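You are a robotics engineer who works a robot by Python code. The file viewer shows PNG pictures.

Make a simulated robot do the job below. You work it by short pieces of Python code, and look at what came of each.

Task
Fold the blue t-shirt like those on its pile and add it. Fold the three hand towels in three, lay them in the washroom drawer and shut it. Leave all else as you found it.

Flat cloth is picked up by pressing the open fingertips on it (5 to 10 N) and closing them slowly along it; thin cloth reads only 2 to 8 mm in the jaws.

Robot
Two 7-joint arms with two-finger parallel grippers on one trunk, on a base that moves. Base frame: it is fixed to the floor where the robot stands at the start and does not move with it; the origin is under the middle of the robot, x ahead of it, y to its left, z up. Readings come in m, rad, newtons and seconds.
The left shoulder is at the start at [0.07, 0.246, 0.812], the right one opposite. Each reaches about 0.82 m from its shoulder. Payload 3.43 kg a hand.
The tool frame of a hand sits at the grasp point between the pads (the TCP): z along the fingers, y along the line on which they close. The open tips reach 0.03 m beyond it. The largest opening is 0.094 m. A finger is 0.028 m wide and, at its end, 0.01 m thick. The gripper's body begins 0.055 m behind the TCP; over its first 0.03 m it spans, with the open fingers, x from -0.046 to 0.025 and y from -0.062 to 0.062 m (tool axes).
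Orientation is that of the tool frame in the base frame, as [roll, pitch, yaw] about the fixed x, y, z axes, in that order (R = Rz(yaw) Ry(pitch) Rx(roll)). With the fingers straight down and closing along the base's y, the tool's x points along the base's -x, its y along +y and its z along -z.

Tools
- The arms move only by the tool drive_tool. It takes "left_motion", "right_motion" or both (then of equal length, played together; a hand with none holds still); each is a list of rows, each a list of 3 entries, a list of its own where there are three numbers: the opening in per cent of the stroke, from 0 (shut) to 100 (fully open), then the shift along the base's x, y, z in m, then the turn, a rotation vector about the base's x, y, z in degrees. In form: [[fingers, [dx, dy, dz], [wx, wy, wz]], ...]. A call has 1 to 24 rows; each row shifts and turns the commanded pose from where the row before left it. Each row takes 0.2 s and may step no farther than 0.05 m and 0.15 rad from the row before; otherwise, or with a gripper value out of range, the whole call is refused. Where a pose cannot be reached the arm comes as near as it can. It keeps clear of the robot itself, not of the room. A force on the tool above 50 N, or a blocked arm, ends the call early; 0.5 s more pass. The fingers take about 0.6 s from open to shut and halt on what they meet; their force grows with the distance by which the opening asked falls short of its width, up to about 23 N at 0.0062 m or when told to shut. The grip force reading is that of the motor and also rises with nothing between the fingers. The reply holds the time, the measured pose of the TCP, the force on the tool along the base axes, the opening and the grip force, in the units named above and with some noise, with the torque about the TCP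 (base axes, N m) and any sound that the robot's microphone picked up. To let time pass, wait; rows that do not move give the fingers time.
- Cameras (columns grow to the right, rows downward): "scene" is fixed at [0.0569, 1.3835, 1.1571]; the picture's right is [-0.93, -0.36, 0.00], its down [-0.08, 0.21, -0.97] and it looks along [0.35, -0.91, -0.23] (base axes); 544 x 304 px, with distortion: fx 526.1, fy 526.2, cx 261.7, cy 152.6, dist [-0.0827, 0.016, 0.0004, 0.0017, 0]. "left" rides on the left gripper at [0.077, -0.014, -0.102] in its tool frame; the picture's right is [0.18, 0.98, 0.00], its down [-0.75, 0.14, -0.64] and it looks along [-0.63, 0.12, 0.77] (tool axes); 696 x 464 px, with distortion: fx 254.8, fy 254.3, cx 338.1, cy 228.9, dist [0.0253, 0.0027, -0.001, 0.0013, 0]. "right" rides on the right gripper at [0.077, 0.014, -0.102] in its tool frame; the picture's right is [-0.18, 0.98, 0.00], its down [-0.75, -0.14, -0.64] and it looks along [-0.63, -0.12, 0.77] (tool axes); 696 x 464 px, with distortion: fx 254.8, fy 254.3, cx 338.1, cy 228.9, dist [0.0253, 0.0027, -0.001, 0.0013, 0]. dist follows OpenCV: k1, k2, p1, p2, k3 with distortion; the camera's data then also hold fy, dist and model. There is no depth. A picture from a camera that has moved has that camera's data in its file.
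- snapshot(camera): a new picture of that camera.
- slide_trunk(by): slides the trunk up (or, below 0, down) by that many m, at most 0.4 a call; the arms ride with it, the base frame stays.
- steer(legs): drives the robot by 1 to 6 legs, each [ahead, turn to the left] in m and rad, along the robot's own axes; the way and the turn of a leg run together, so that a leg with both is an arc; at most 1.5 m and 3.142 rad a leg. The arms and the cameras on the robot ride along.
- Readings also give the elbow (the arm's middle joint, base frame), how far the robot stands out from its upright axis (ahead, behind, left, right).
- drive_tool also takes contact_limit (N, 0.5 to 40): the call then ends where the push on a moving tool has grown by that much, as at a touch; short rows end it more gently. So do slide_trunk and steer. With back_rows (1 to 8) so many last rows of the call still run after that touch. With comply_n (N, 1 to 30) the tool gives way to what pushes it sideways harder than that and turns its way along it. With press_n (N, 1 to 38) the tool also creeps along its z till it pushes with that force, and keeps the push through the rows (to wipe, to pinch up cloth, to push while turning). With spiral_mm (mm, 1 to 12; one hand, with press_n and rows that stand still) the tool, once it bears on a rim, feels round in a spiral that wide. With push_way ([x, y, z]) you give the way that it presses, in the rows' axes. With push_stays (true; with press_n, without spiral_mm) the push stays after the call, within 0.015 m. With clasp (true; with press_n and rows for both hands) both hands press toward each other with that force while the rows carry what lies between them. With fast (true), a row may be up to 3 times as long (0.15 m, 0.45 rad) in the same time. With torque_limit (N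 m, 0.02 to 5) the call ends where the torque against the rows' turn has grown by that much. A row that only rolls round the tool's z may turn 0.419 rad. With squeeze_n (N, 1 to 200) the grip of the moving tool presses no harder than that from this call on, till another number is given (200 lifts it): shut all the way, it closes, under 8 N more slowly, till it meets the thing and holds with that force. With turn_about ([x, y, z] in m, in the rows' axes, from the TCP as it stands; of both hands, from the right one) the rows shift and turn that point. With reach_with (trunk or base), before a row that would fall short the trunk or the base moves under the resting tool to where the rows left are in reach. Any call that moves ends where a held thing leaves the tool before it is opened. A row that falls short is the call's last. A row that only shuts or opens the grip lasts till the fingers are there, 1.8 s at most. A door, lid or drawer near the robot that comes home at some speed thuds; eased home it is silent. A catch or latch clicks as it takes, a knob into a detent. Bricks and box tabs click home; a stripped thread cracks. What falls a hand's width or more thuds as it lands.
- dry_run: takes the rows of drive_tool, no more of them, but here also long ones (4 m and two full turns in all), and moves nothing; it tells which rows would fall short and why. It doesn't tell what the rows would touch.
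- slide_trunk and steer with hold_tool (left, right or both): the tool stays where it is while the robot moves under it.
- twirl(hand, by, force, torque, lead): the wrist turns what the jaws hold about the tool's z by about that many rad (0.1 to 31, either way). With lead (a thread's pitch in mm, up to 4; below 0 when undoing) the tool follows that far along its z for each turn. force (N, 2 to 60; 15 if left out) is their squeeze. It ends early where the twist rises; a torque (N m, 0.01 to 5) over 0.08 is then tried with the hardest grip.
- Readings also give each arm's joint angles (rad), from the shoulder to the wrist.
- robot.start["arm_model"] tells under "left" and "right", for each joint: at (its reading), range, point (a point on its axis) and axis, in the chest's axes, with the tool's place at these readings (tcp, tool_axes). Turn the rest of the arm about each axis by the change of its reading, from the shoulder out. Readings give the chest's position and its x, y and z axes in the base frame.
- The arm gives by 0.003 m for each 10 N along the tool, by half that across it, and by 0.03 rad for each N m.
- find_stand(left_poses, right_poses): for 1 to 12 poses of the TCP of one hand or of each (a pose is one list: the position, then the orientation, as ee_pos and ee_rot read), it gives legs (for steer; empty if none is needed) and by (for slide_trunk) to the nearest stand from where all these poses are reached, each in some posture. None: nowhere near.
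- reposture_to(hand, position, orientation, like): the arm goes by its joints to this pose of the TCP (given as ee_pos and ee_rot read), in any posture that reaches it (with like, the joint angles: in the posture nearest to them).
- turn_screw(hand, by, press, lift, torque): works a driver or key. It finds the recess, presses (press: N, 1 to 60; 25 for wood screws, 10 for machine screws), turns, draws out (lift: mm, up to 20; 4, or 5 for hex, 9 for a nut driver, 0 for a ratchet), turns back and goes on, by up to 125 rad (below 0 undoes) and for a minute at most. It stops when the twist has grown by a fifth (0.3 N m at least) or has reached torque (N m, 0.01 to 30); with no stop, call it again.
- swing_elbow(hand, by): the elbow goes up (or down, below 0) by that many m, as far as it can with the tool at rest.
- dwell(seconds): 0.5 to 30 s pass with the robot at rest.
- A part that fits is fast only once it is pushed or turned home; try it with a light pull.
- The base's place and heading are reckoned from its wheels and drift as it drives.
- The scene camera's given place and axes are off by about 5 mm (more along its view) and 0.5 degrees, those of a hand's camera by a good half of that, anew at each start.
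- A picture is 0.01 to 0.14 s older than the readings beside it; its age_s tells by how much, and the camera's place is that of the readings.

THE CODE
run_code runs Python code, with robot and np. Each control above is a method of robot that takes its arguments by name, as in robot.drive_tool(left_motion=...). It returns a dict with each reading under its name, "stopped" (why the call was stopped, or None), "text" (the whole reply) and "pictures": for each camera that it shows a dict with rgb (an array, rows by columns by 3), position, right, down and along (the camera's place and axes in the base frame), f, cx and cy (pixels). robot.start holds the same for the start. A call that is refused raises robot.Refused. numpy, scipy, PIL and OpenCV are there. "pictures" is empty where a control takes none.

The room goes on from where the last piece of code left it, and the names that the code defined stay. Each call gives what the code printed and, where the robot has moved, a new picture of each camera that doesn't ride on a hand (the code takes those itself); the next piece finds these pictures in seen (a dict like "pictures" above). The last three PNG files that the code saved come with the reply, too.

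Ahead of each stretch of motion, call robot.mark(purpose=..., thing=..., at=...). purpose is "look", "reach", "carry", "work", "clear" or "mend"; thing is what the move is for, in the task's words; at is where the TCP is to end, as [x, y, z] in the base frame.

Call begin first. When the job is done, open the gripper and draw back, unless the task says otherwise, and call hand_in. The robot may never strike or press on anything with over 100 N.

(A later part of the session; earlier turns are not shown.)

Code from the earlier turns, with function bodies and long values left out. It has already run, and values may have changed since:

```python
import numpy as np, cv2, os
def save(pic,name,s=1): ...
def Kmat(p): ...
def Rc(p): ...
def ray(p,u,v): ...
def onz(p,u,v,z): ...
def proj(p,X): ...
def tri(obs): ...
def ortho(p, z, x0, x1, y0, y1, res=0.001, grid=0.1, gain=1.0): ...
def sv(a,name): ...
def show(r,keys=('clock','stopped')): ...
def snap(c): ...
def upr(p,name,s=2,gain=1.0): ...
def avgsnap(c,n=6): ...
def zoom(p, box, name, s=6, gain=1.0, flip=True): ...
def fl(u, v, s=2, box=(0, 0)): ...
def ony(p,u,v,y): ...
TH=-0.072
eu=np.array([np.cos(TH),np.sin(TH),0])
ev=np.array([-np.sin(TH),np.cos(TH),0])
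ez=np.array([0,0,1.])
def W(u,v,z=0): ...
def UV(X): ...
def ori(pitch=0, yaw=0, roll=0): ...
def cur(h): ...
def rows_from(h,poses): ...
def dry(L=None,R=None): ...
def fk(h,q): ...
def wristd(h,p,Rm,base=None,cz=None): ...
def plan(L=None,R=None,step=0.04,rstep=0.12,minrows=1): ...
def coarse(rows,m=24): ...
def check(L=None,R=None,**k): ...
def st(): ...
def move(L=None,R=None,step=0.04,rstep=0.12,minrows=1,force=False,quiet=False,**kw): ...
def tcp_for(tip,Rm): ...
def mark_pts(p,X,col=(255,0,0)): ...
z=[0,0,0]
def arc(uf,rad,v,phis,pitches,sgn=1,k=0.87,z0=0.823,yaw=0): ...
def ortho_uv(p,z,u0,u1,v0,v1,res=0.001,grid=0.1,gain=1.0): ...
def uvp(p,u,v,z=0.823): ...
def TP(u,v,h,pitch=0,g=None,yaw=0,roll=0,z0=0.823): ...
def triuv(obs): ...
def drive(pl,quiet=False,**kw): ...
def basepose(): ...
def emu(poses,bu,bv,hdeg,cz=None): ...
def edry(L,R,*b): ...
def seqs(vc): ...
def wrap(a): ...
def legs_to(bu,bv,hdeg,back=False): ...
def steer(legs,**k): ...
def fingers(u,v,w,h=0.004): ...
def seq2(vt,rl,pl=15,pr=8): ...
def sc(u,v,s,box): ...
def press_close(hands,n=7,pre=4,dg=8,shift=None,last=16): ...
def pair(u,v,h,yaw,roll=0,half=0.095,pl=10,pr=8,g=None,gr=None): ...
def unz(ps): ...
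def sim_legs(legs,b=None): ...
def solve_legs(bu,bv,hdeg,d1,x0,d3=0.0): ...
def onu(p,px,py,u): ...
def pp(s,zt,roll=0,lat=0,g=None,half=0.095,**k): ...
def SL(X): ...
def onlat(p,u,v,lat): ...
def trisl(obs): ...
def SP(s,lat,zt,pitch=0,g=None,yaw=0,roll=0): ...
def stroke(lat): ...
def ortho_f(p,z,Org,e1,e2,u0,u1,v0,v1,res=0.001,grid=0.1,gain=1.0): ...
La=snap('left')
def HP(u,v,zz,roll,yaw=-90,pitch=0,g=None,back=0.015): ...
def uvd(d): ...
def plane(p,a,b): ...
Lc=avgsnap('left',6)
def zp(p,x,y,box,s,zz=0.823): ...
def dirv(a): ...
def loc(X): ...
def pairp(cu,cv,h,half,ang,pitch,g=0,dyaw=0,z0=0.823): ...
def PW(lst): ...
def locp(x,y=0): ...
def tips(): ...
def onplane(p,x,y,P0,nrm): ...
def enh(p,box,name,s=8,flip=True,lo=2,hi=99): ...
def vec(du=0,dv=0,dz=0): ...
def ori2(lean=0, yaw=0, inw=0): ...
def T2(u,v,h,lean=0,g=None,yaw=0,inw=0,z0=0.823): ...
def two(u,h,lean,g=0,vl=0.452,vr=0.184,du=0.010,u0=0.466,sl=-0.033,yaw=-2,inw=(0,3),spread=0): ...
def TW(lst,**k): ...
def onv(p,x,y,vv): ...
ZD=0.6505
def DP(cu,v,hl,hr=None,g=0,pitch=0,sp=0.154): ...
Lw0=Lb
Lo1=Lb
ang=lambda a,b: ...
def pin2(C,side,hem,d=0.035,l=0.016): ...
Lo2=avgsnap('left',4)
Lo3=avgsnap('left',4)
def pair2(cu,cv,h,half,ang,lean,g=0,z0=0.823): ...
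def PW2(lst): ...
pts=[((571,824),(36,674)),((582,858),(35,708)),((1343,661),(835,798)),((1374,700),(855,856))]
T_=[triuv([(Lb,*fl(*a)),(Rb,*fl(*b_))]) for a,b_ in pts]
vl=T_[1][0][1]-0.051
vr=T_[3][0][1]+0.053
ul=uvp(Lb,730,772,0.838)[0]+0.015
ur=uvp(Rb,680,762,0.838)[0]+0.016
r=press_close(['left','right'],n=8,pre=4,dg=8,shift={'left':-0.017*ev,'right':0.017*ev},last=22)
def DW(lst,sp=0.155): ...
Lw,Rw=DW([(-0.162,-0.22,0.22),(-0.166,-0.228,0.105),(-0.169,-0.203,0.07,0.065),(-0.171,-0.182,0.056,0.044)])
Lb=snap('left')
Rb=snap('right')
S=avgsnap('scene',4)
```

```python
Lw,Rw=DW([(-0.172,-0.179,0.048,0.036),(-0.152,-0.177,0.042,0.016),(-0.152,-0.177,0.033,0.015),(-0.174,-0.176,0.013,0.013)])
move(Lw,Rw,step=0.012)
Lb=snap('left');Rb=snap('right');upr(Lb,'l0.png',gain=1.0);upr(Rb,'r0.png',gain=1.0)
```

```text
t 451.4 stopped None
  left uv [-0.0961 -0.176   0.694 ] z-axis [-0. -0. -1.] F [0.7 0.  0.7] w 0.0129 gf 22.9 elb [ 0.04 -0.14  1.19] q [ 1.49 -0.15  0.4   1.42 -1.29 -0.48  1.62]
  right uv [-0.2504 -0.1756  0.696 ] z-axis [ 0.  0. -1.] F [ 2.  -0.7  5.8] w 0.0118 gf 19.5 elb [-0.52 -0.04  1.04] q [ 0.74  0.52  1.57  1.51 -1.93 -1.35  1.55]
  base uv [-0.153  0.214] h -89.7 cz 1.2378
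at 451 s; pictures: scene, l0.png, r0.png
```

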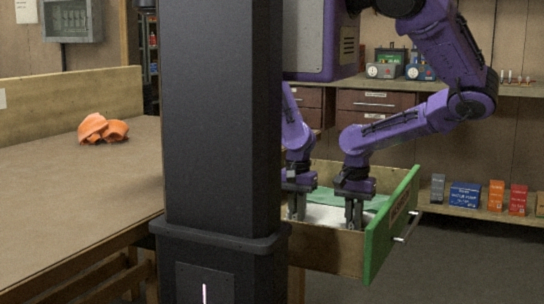

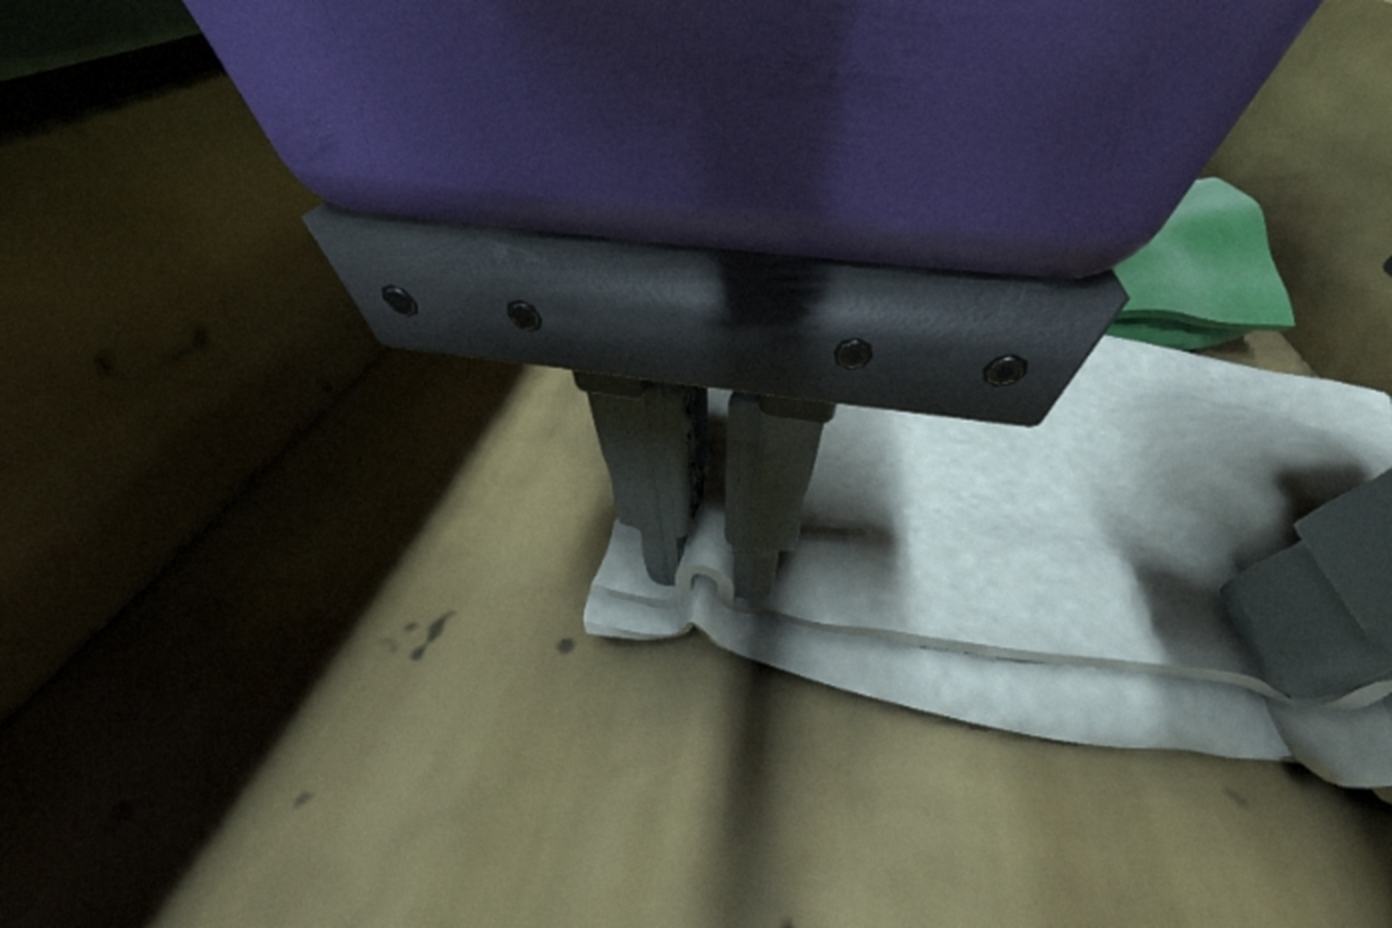

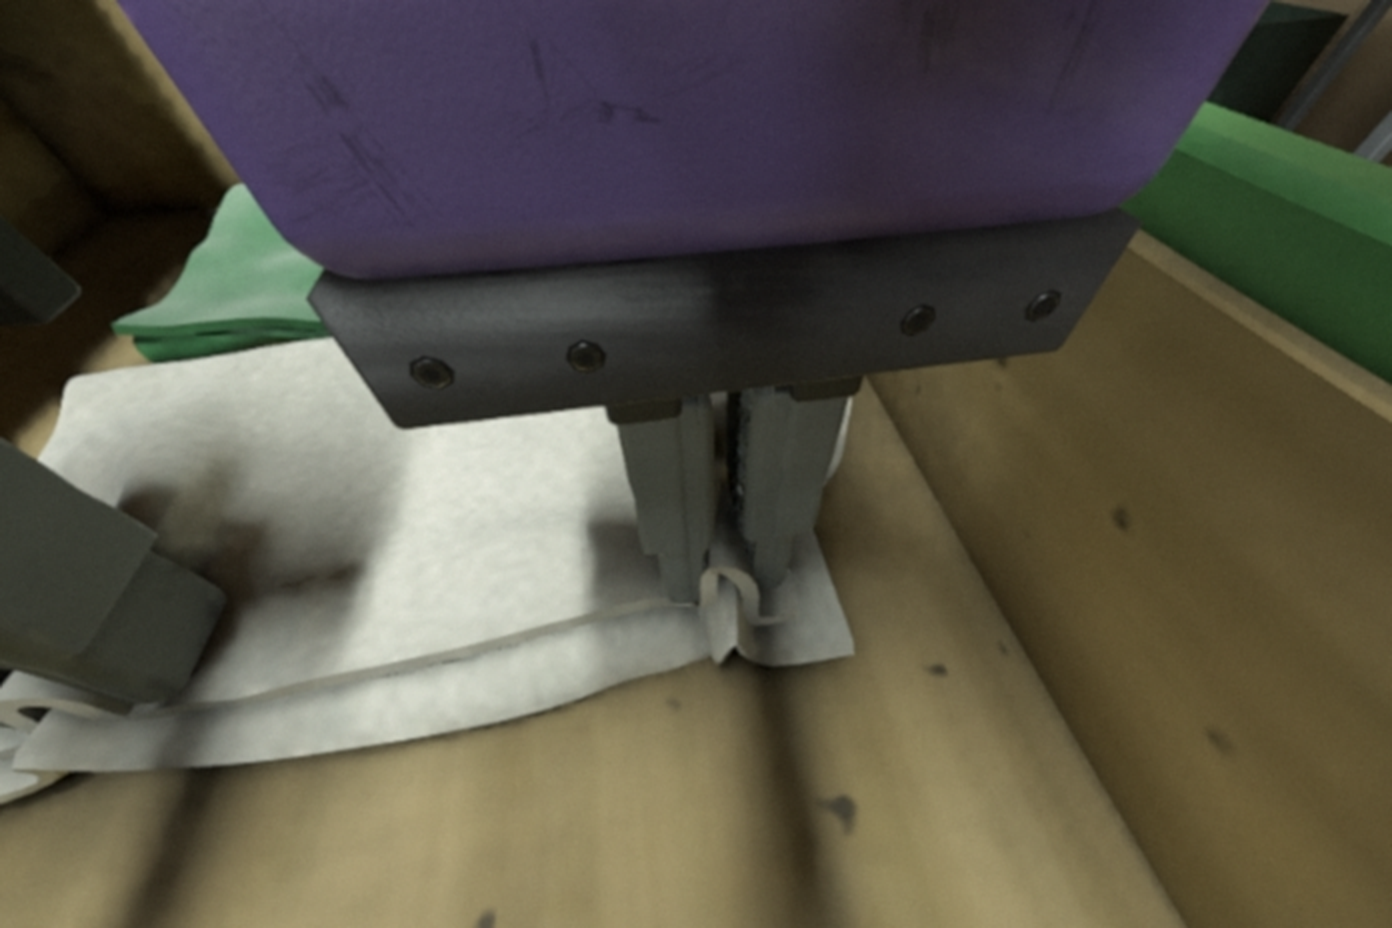

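```python
robot.mark(purpose='clear',thing='white hand towel',at=[float(x) for x in W(-0.08,-0.16,0.93)])
gs=[16,24,32,40,48,55,62]
wL=np.array([0,2,4.4,4.4,4.4,4.4,4.4])*0.001;wR=np.array([0,1,2.4,2.4,2.4,2.2,2])*0.001
pl={'left':[[g,vec(w,0,-0.002 if i==0 else 0),z] for i,(g,w) in enumerate(zip(gs,wL))],'right':[[g,vec(-w,0,0),z] for i,(g,w) in enumerate(zip(gs,wR))]}
r=drive(pl,press_n=4.5,push_way=[0,0,-1])
Lb=snap('left');Rb=snap('right');upr(Lb,'l.png',gain=1.0);upr(Rb,'r.png',gain=1.0)
```

```text
t 453.3 stopped None
  left uv [-0.0729 -0.1756  0.6914] z-axis [-0. -0. -1.] F [-2.2 -0.1  2.7] w 0.0578 gf 0.1 elb [ 0.05 -0.14  1.19] q [ 1.51 -0.12  0.36  1.45 -1.33 -0.42  1.63]
  right uv [-0.2642 -0.1751  0.6925] z-axis [ 0. -0. -1.] F [ 1.4 -0.6  1.8] w 0.0581 gf 0.2 elb [-0.52 -0.04  1.04] q [ 0.74  0.55  1.56  1.52 -1.94 -1.33  1.53]
  base uv [-0.153  0.214] h -89.7 cz 1.2377
at 453 s; pictures: scene, l.png, r.png
```

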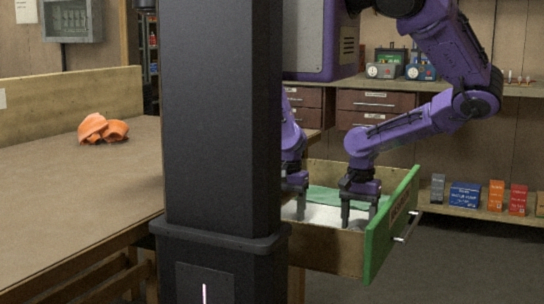

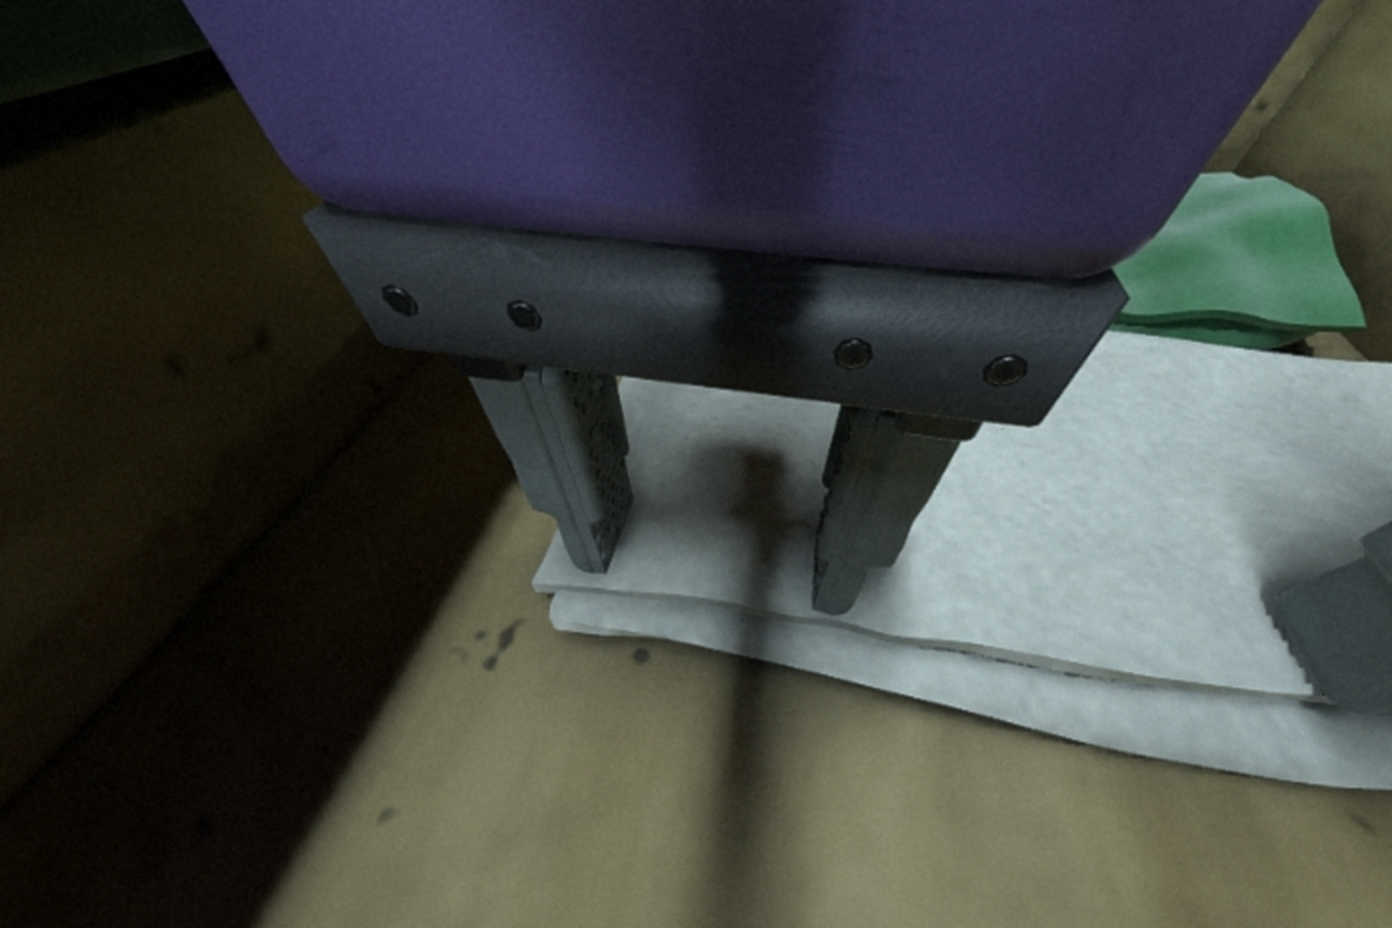

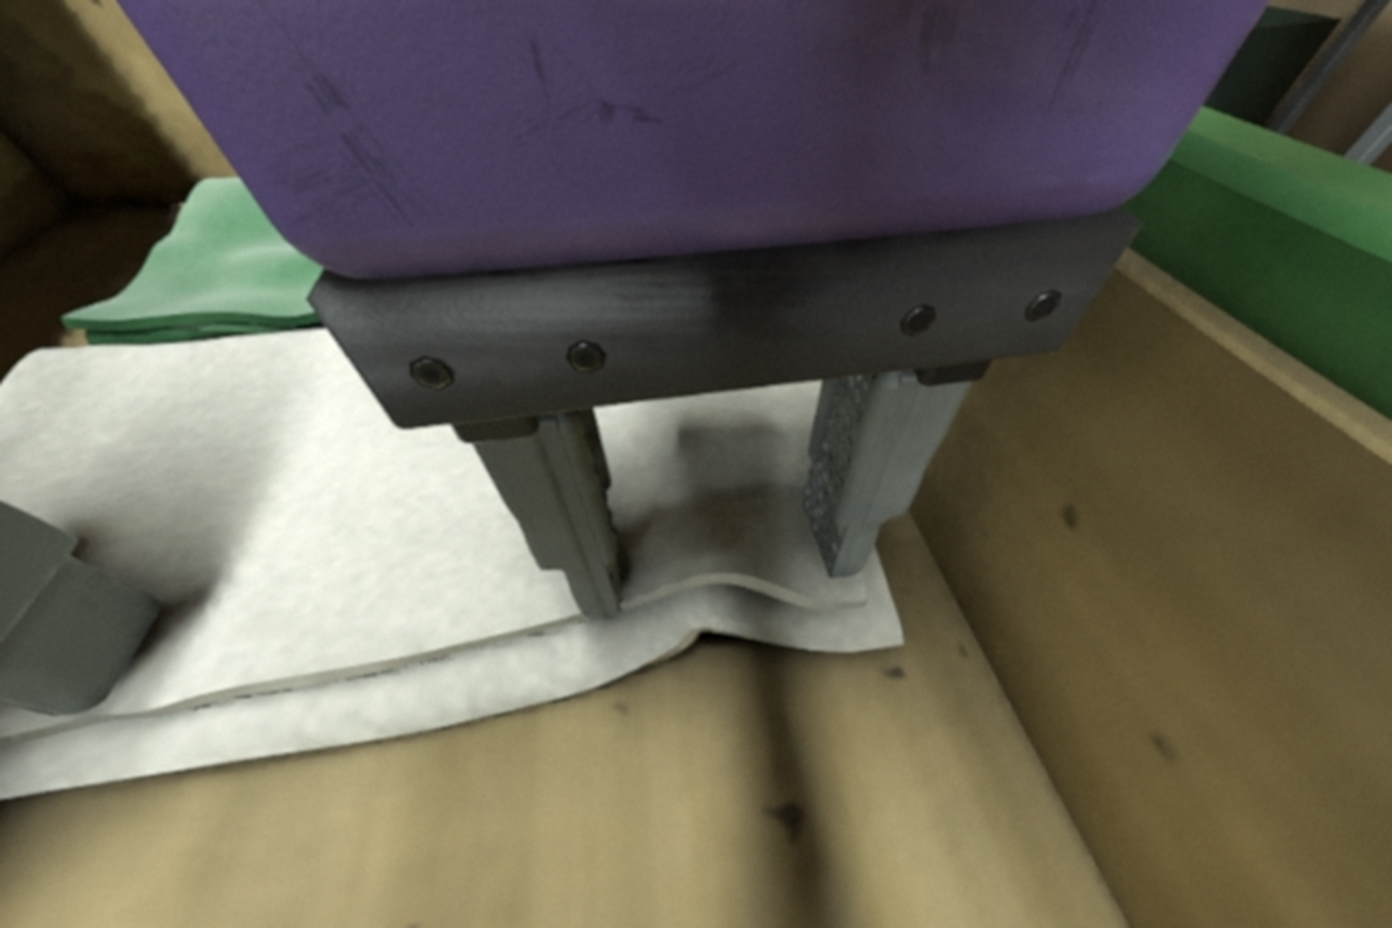

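```python
r=drive({'left':[[62,vec(0.002),z],[62,vec(0.0022),z]],'right':[[67,vec(0,0,-0.001),z],[72,z,z]]},press_n=4.5,push_way=[0,0,-1],quiet=True)
Lw=[TP(-0.072,-0.176,0.04,0,62,yaw=-90,z0=ZD),TP(-0.08,-0.17,0.27,0,55,yaw=-90,z0=ZD)]
Rw=[TP(-0.263,-0.176,0.04,0,72,yaw=-90,z0=ZD),TP(-0.26,-0.19,0.27,0,55,yaw=-90,z0=ZD)]
move(Lw,Rw,step=[0.02,0.04])
Lb=avgsnap('left',3);Rb=avgsnap('right',3);upr(Lb,'l.png',gain=1.0);upr(Rb,'r.png',gain=1.0)
S=avgsnap('scene',8);zoom(S,(275,160,395,250),'s.png',s=10,gain=1.0,flip=False)
```

```text
t 456.7 stopped None
  left uv [-0.0787 -0.1691  0.9497] z-axis [ 0.01  0.   -1.  ] F [ 0.3 -0.1 -0.4] w 0.0521 gf 0.1 elb [ 0.12 -0.1   1.4 ] q [ 2.24  0.16  0.64  2.07 -0.93 -0.77  1.56]
  right uv [-0.2593 -0.1894  0.9499] z-axis [-0.  0. -1.] F [-0.1  0.   0.2] w 0.0509 gf 0.0 elb [-0.57 -0.07  1.15] q [ 1.16  0.75  1.7   2.06 -1.28 -1.92  1.92]
  base uv [-0.153  0.214] h -89.7 cz 1.2376
at 457 s; pictures: scene, l.png, r.png, s.png
```

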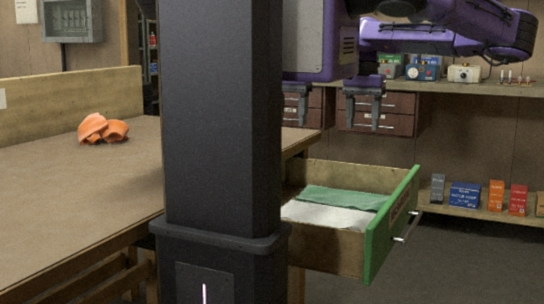

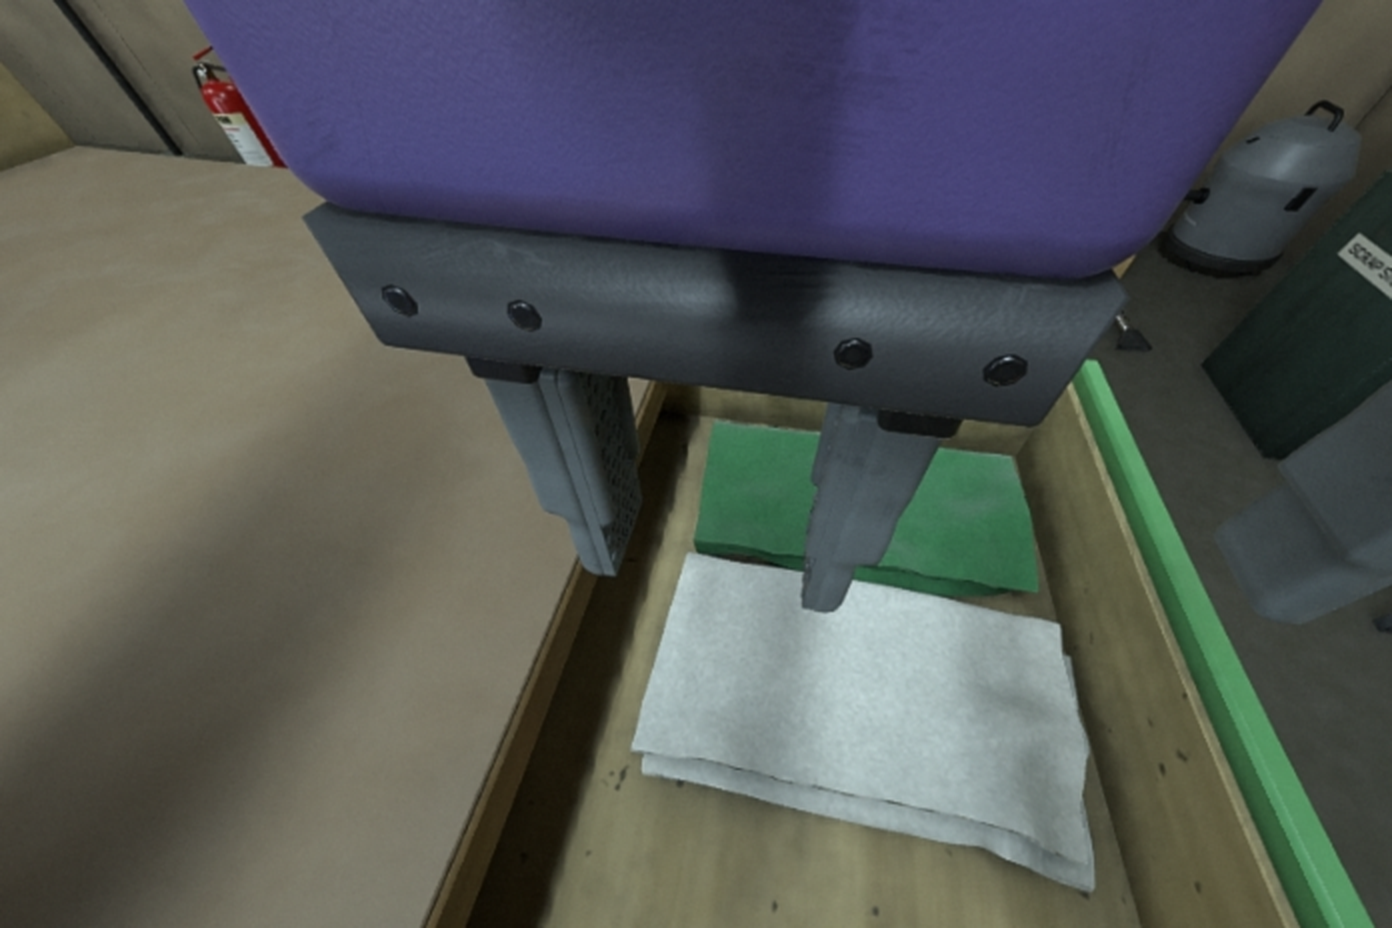

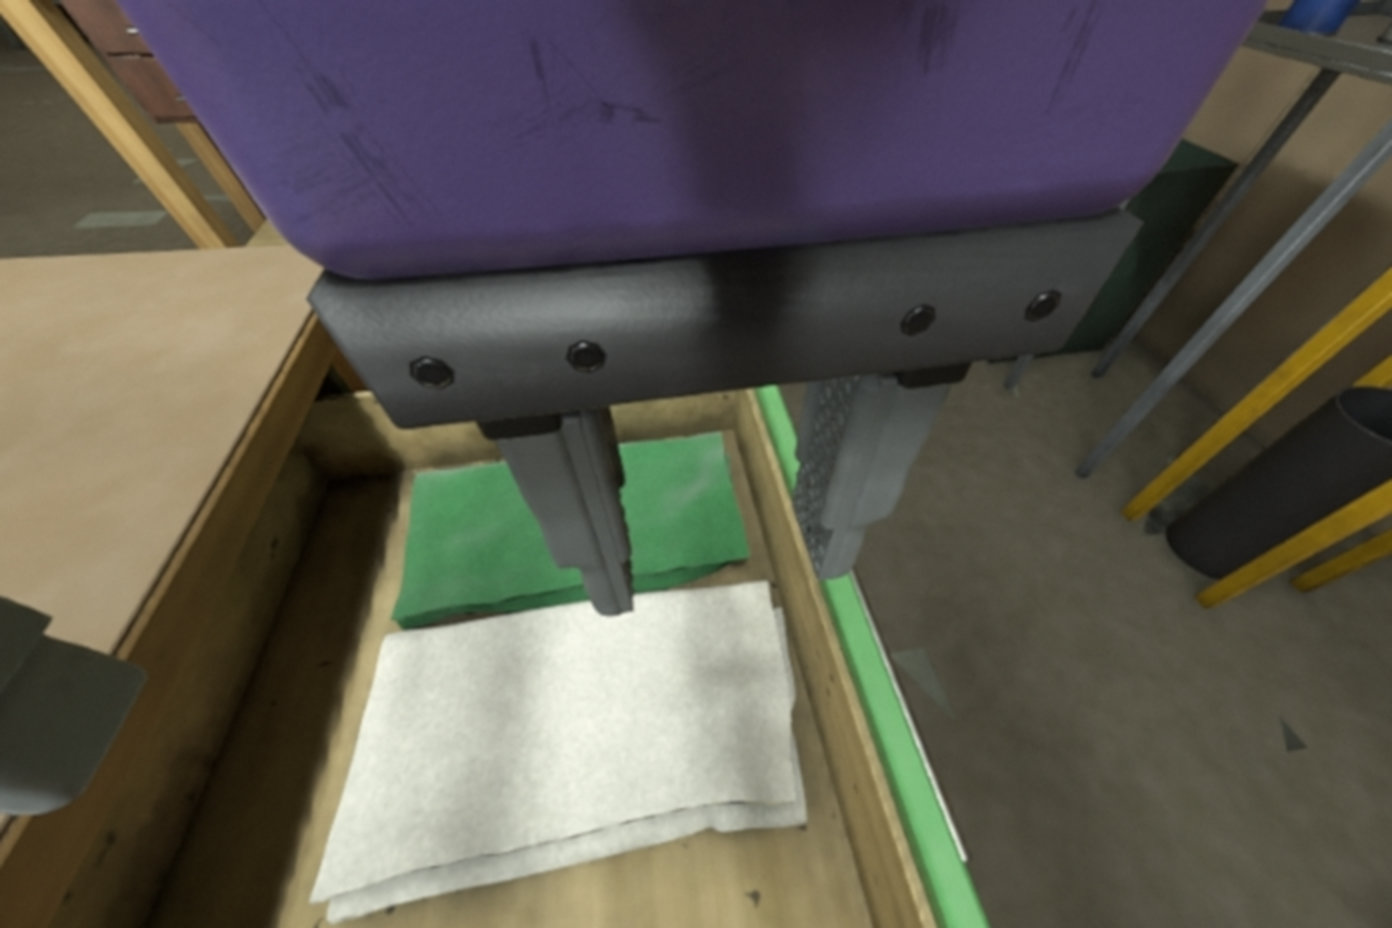

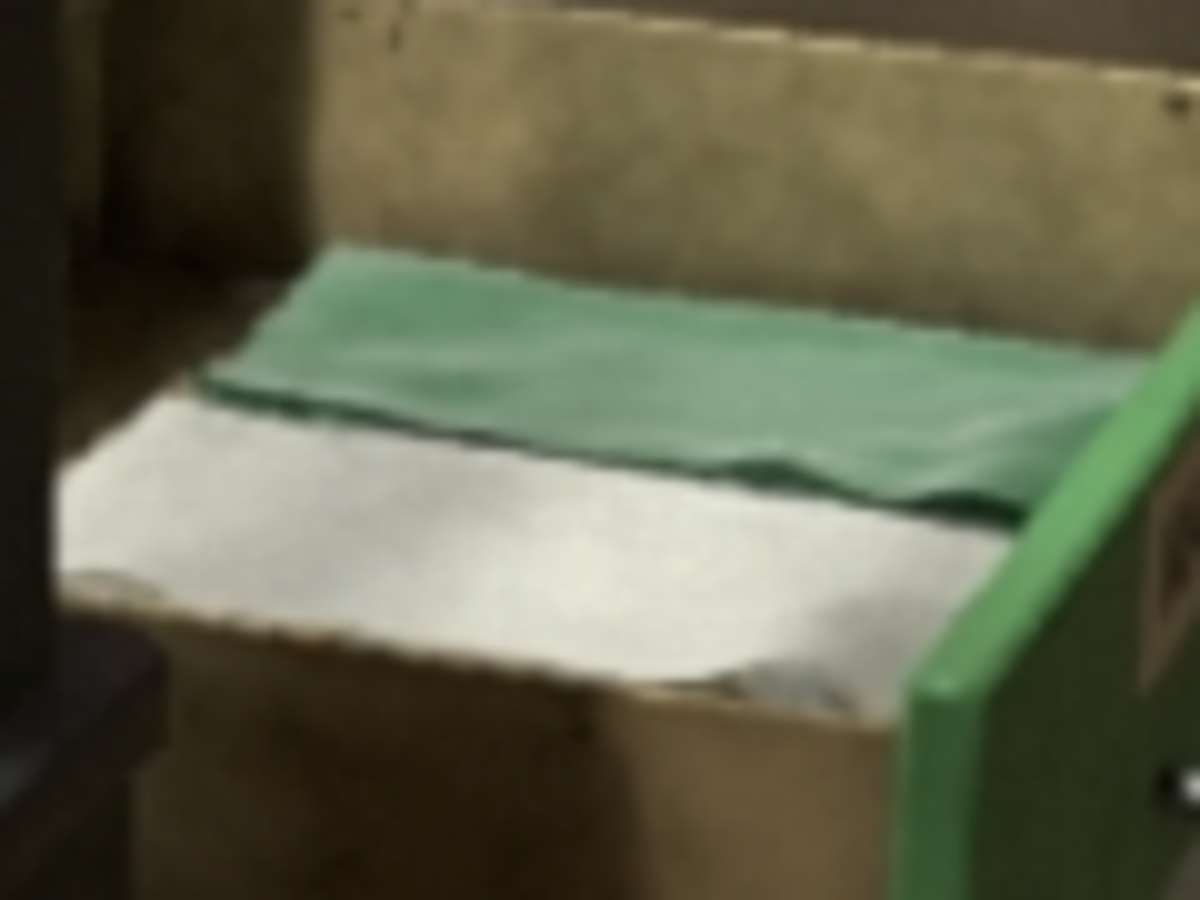

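```python
print('white',[triuv([(Lb,*fl(*a)),(Rb,*fl(*b_))])[0] for a,b_ in [((688,552),(385,635)),((1060,624),(768,582)),((1094,890),(806,824)),((643,772),(328,918))]])
enh(Lo1,(145,165,295,310),'o1.png',s=8)
enh(Lo2,(0,245,285,464),'o2.png',s=5)
enh(Lw0,(0,305,85,464),'o3.png',s=7)
print('T',triuv([(Lo2,*fl(345,690)),(Lo3,*fl(117,648)),(Lo1,*fl(445,515))]))
print('C1',triuv([(Lo2,*fl(462,772)),(Lo3,*fl(370,790)),(Lo1,*fl(471,583))]))
print('C2',triuv([(Lo2,*fl(497,585)),(Lo3,*fl(444,513))]))
print('loop tip',triuv([(Lo2,*fl(535,656)),(Lo3,*fl(491,611))]))
```

```text
white [array([-0.0286, -0.3109,  0.6673]), array([-0.3259, -0.3012,  0.6655]), array([-0.3093, -0.1392,  0.6571]), array([-0.0345, -0.1476,  0.6633])]
T (array([ 0.5029, -0.1457,  0.8871]), [0.0022, 0.0018, 0.0012])
C1 (array([ 0.49  , -0.127 ,  0.8426]), [0.0015, 0.0017, 0.0006])
C2 (array([ 0.4727, -0.1987,  0.8341]), [0.0001, 0.0001])
loop tip (array([ 0.4639, -0.1607,  0.8336]), [0.0001, 0.0001])
at 457 s; pictures: o1.png, o2.png, o3.png
```

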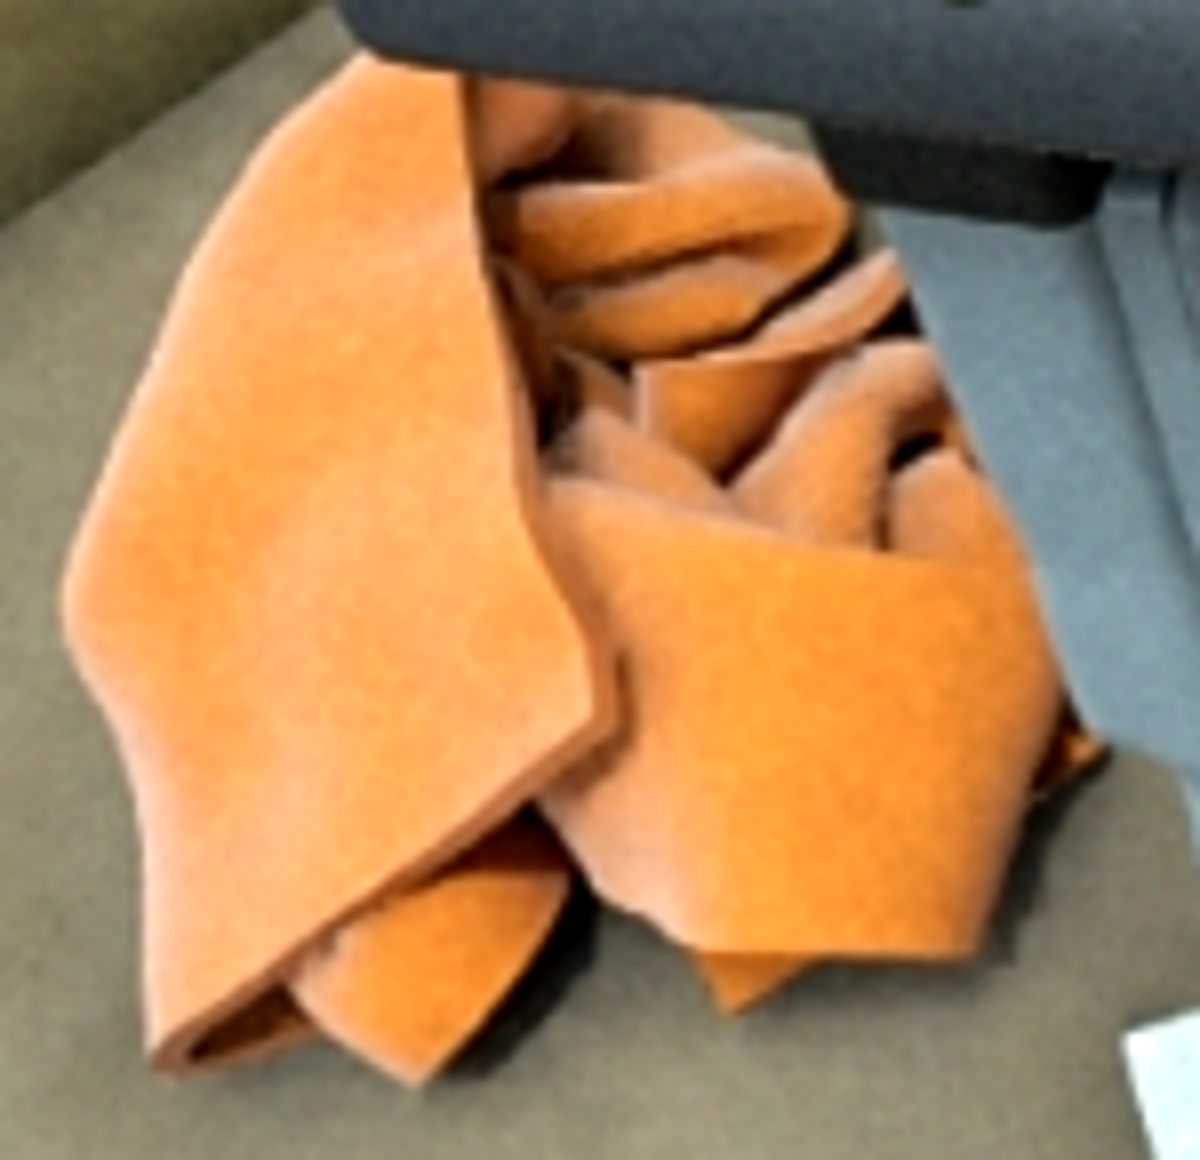

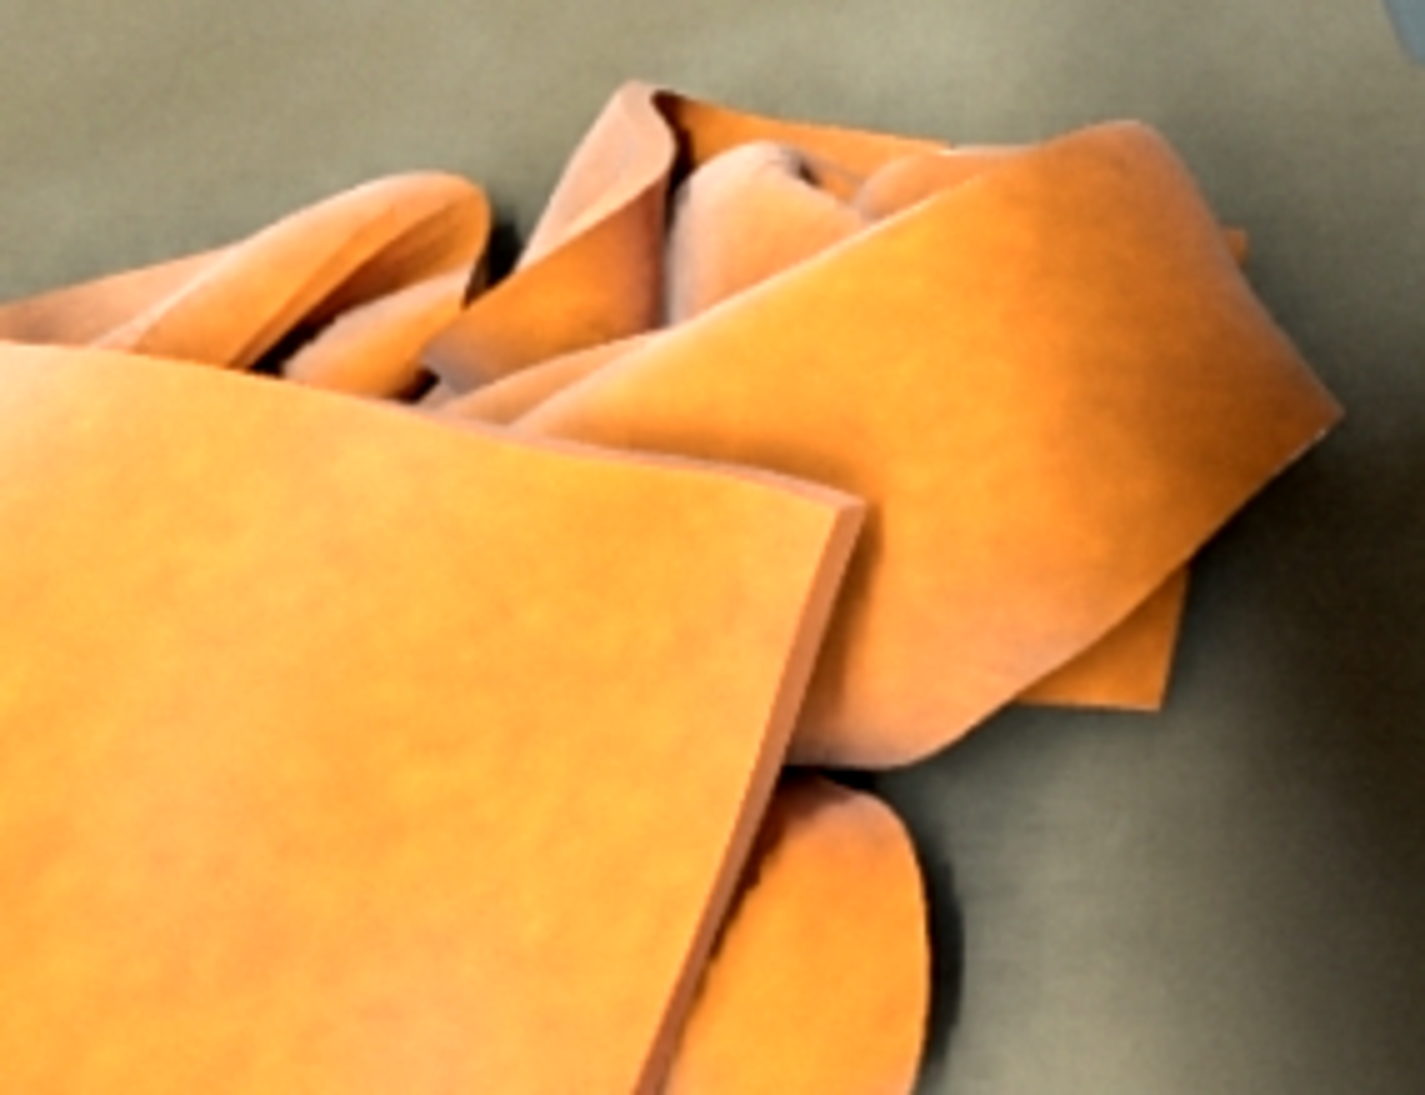

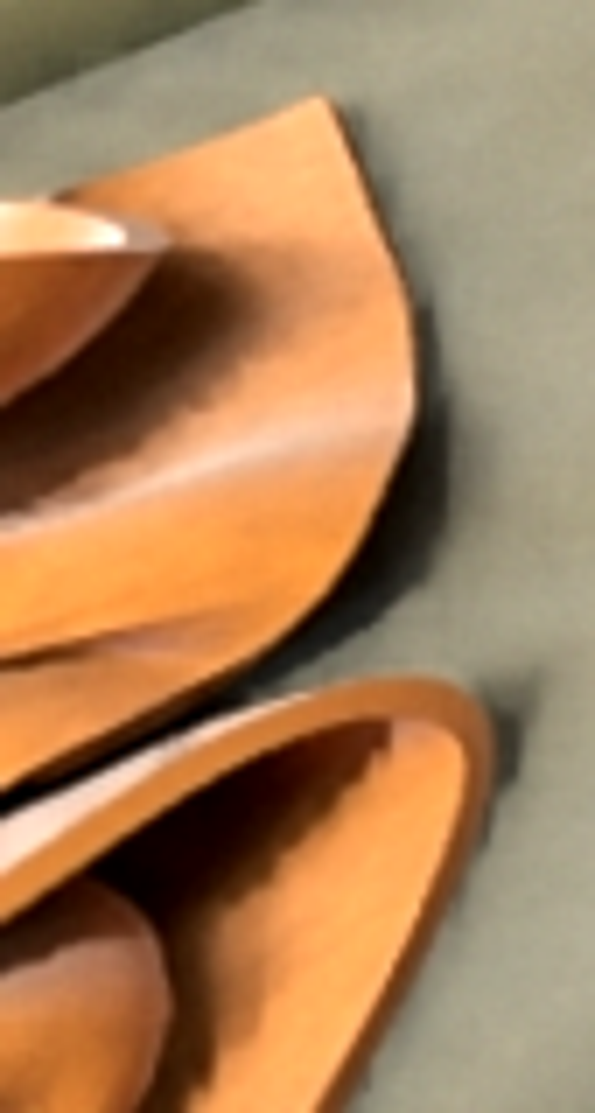

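```python
def tricurve(pA,ptsA,pB,polyB):
    polyB=np.array(polyB,float);t=np.linspace(0,len(polyB)-1,200)
    Q=np.c_[np.interp(t,range(len(polyB)),polyB[:,0]),np.interp(t,range(len(polyB)),polyB[:,1])]
    out=[]
    for a in ptsA:
        best=min(((tri([(pA,*a),(pB,*q)])) for q in Q),key=lambda r:max(r[1]))
        out.append((UV(best[0]).round(3),round(max(best[1]),4)))
    return out
f1=lambda x,y:fl(x,y,8,(145,165));f2=lambda x,y:fl(x,y,5,(0,245))
e1B=[f1(*p_) for p_ in [(592,715),(585,640),(535,560),(515,430),(490,300),(470,200),(462,80)]]
e2B=[f1(*p_) for p_ in [(592,715),(480,790),(330,915),(160,1050)]]
print('edge1',tricurve(Lo2,[f2(*p_) for p_ in [(838,510),(730,478),(560,452),(380,402),(200,368),(10,342)]],Lo1,e1B))
print('edge2',tricurve(Lo2,[f2(*p_) for p_ in [(838,510),(795,640),(745,790),(690,950),(635,1090)]],Lo1,e2B))
print('edge2 end',triuv([(Lo1,*f1(160,1055)),(La,*fl(210,805,8,(25,175)))]),'peak',triuv([(La,*fl(310,120,8,(25,175))),(Lw0,*fl(165,245,7,(0,305)))]))
S=avgsnap('scene',10);enh(S,(68,104,138,152),'s.png',s=18,flip=False)
print('peak scene',triuv([(La,*fl(310,120,8,(25,175))),(S,97.5,112.3)]))
```

```text
edge1 [(array([ 0.504, -0.144,  0.894]), 0.0002), (array([ 0.513, -0.152,  0.895]), 0.0001), (array([ 0.525, -0.158,  0.902]), 0.0), (array([ 0.54 , -0.169,  0.904]), 0.0001), (array([ 0.556, -0.181,  0.905]), 0.0), (array([ 0.574, -0.192,  0.905]), 0.0001)]
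edge2 [(array([ 0.503, -0.143,  0.896]), 0.0), (array([ 0.506, -0.132,  0.895]), 0.0), (array([ 0.513, -0.122,  0.889]), 0.0), (array([ 0.521, -0.113,  0.881]), 0.0), (array([ 0.529, -0.106,  0.872]), 0.0001)]
edge2 end (array([ 0.5576, -0.083 ,  0.8414]), [0.0022, 0.0022]) peak (array([ 0.6847, -0.2535,  0.8514]), [0.0144, 0.0144])
peak scene (array([ 0.6329, -0.2377,  0.8941]), [0.0028, 0.0028])
at 457 s; pictures: s.png
```

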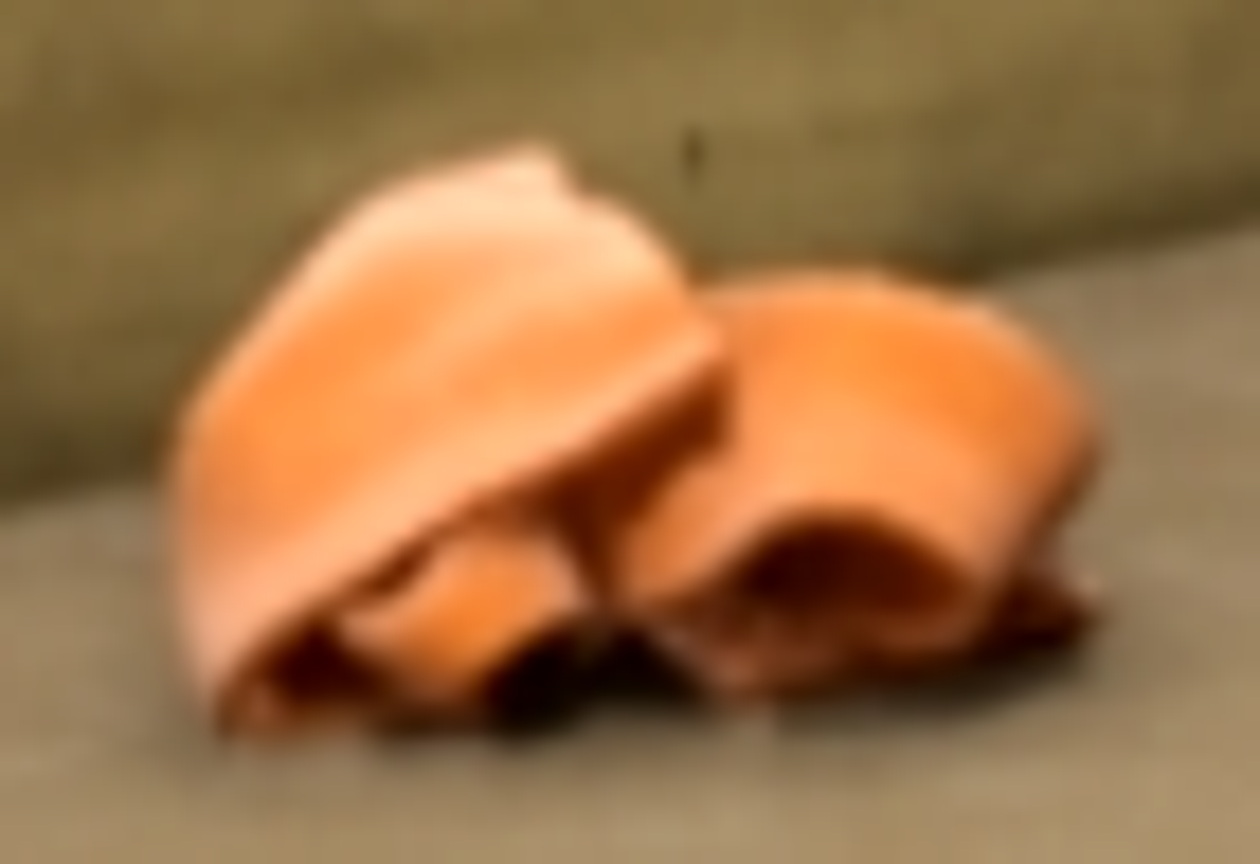

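```python
def uv3(a): return a[0]*eu+a[1]*ev+a[2]*ez
def frame(az,dn,xdir):
    zz=uv3([np.cos(np.radians(dn))*np.cos(np.radians(az)),np.cos(np.radians(dn))*np.sin(np.radians(az)),-np.sin(np.radians(dn))])
    x=uv3(xdir);x=x-(x@zz)*zz;x/=np.linalg.norm(x);return np.c_[x,np.cross(zz,x),zz]
def FP(tip,Rm,g=None): return (tcp_for(W(*tip),Rm),Rm,g)
RT=frame(-25,14,[0.42*0.95,0.906*0.95,-0.31])
E=np.array([0.505,-0.131,0.897]);a_=np.array([RT[:,2]@eu,RT[:,2]@ev,RT[2,2]])
robot.mark(purpose='reach',thing='orange hand towel',at=[float(x) for x in W(*E)])
Lw=[T2(0.12,-0.12,0.17,18,45,-95,0),FP([0.33,-0.08,0.97],frame(-25,45,[0.42,0.906,-0.12]),35),FP(E-0.05*a_,RT,30)]
full=Lw+[FP(E+0.03*a_,RT,30)]
print(check(full,None))
print(wristd('left',*full[-1][:2]))
```

```text
left hand would fall short: row 7, 8, 9, 10, 11, 12 (row 7: joint 4 at its end (1 is at the shoulder); short by 0.028 m and 0.07 rad; another posture of the arm reaches the last pose; with reach_with the robot looks for a place from which the rows are in reach)
0.431
at 457 s; pictures: scene
```

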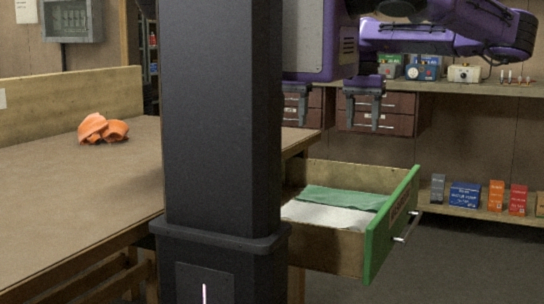

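```python
b=basepose();bu,bv=UV(b[:2])[:2]
Lw=[FP([0.33,-0.06,0.96],frame(-30,50,[0.42,0.906,-0.12]),35),FP(E-0.05*a_,RT,30)]
print(edry([TP(0.171,-0.004,0.1,0,50,yaw=-45)]+Lw+[FP(E+0.03*a_,RT,30)],None,bu,bv,-45))
steer([[0,float(TH+np.radians(-45)-b[2])]])
print(check(Lw+[FP(E+0.03*a_,RT,30)],None))
move(Lw,None,step=[0.035,0.025],rstep=0.14)
Lb=avgsnap('left',3);upr(Lb,'l.png',gain=1.0);S=avgsnap('scene',6);zoom(S,(50,70,200,170),'s.png',s=9,gain=1.1,flip=False)
```

```text
every row is in reach
t 459.3 stopped None
  left uv [ 0.1684 -0.006   0.9492] z-axis [ 0.  0. -1.] F [ 0.1  0.3 -0.3] w 0.0521 gf 0.0 elb [0.26 0.19 1.4 ] q [ 2.24  0.16  0.64  2.07 -0.93 -0.77  1.55]
  right uv [ 0.0546 -0.1481  0.9496] z-axis [-0.  0. -1.] F [ 0.4 -0.3  0.1] w 0.0509 gf 0.1 elb [-0.25 -0.29  1.15] q [ 1.17  0.75  1.69  2.06 -1.28 -1.92  1.92]
  base uv [-0.151  0.213] h -45.0 cz 1.2376
every row is in reach
t 463.9 stopped None
  left uv [ 0.4353 -0.0979  0.9165] z-axis [ 0.88 -0.41 -0.25] F [ 0.2 -0.3 -3.2] w 0.03 gf 0.1 elb [0.26 0.12 1.27] q [ 1.78 -0.04  0.28  1.53 -2.21 -1.44  1.93]
  right uv [ 0.0546 -0.1481  0.9497] z-axis [-0.01  0.   -1.  ] F [ 0.  -0.6  0.1] w 0.0509 gf 0.2 elb [-0.25 -0.29  1.15] q [ 1.17  0.75  1.69  2.06 -1.28 -1.92  1.92]
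  base uv [-0.151  0.213] h -45.0 cz 1.2377
at 464 s; pictures: scene, l.png, s.png
```

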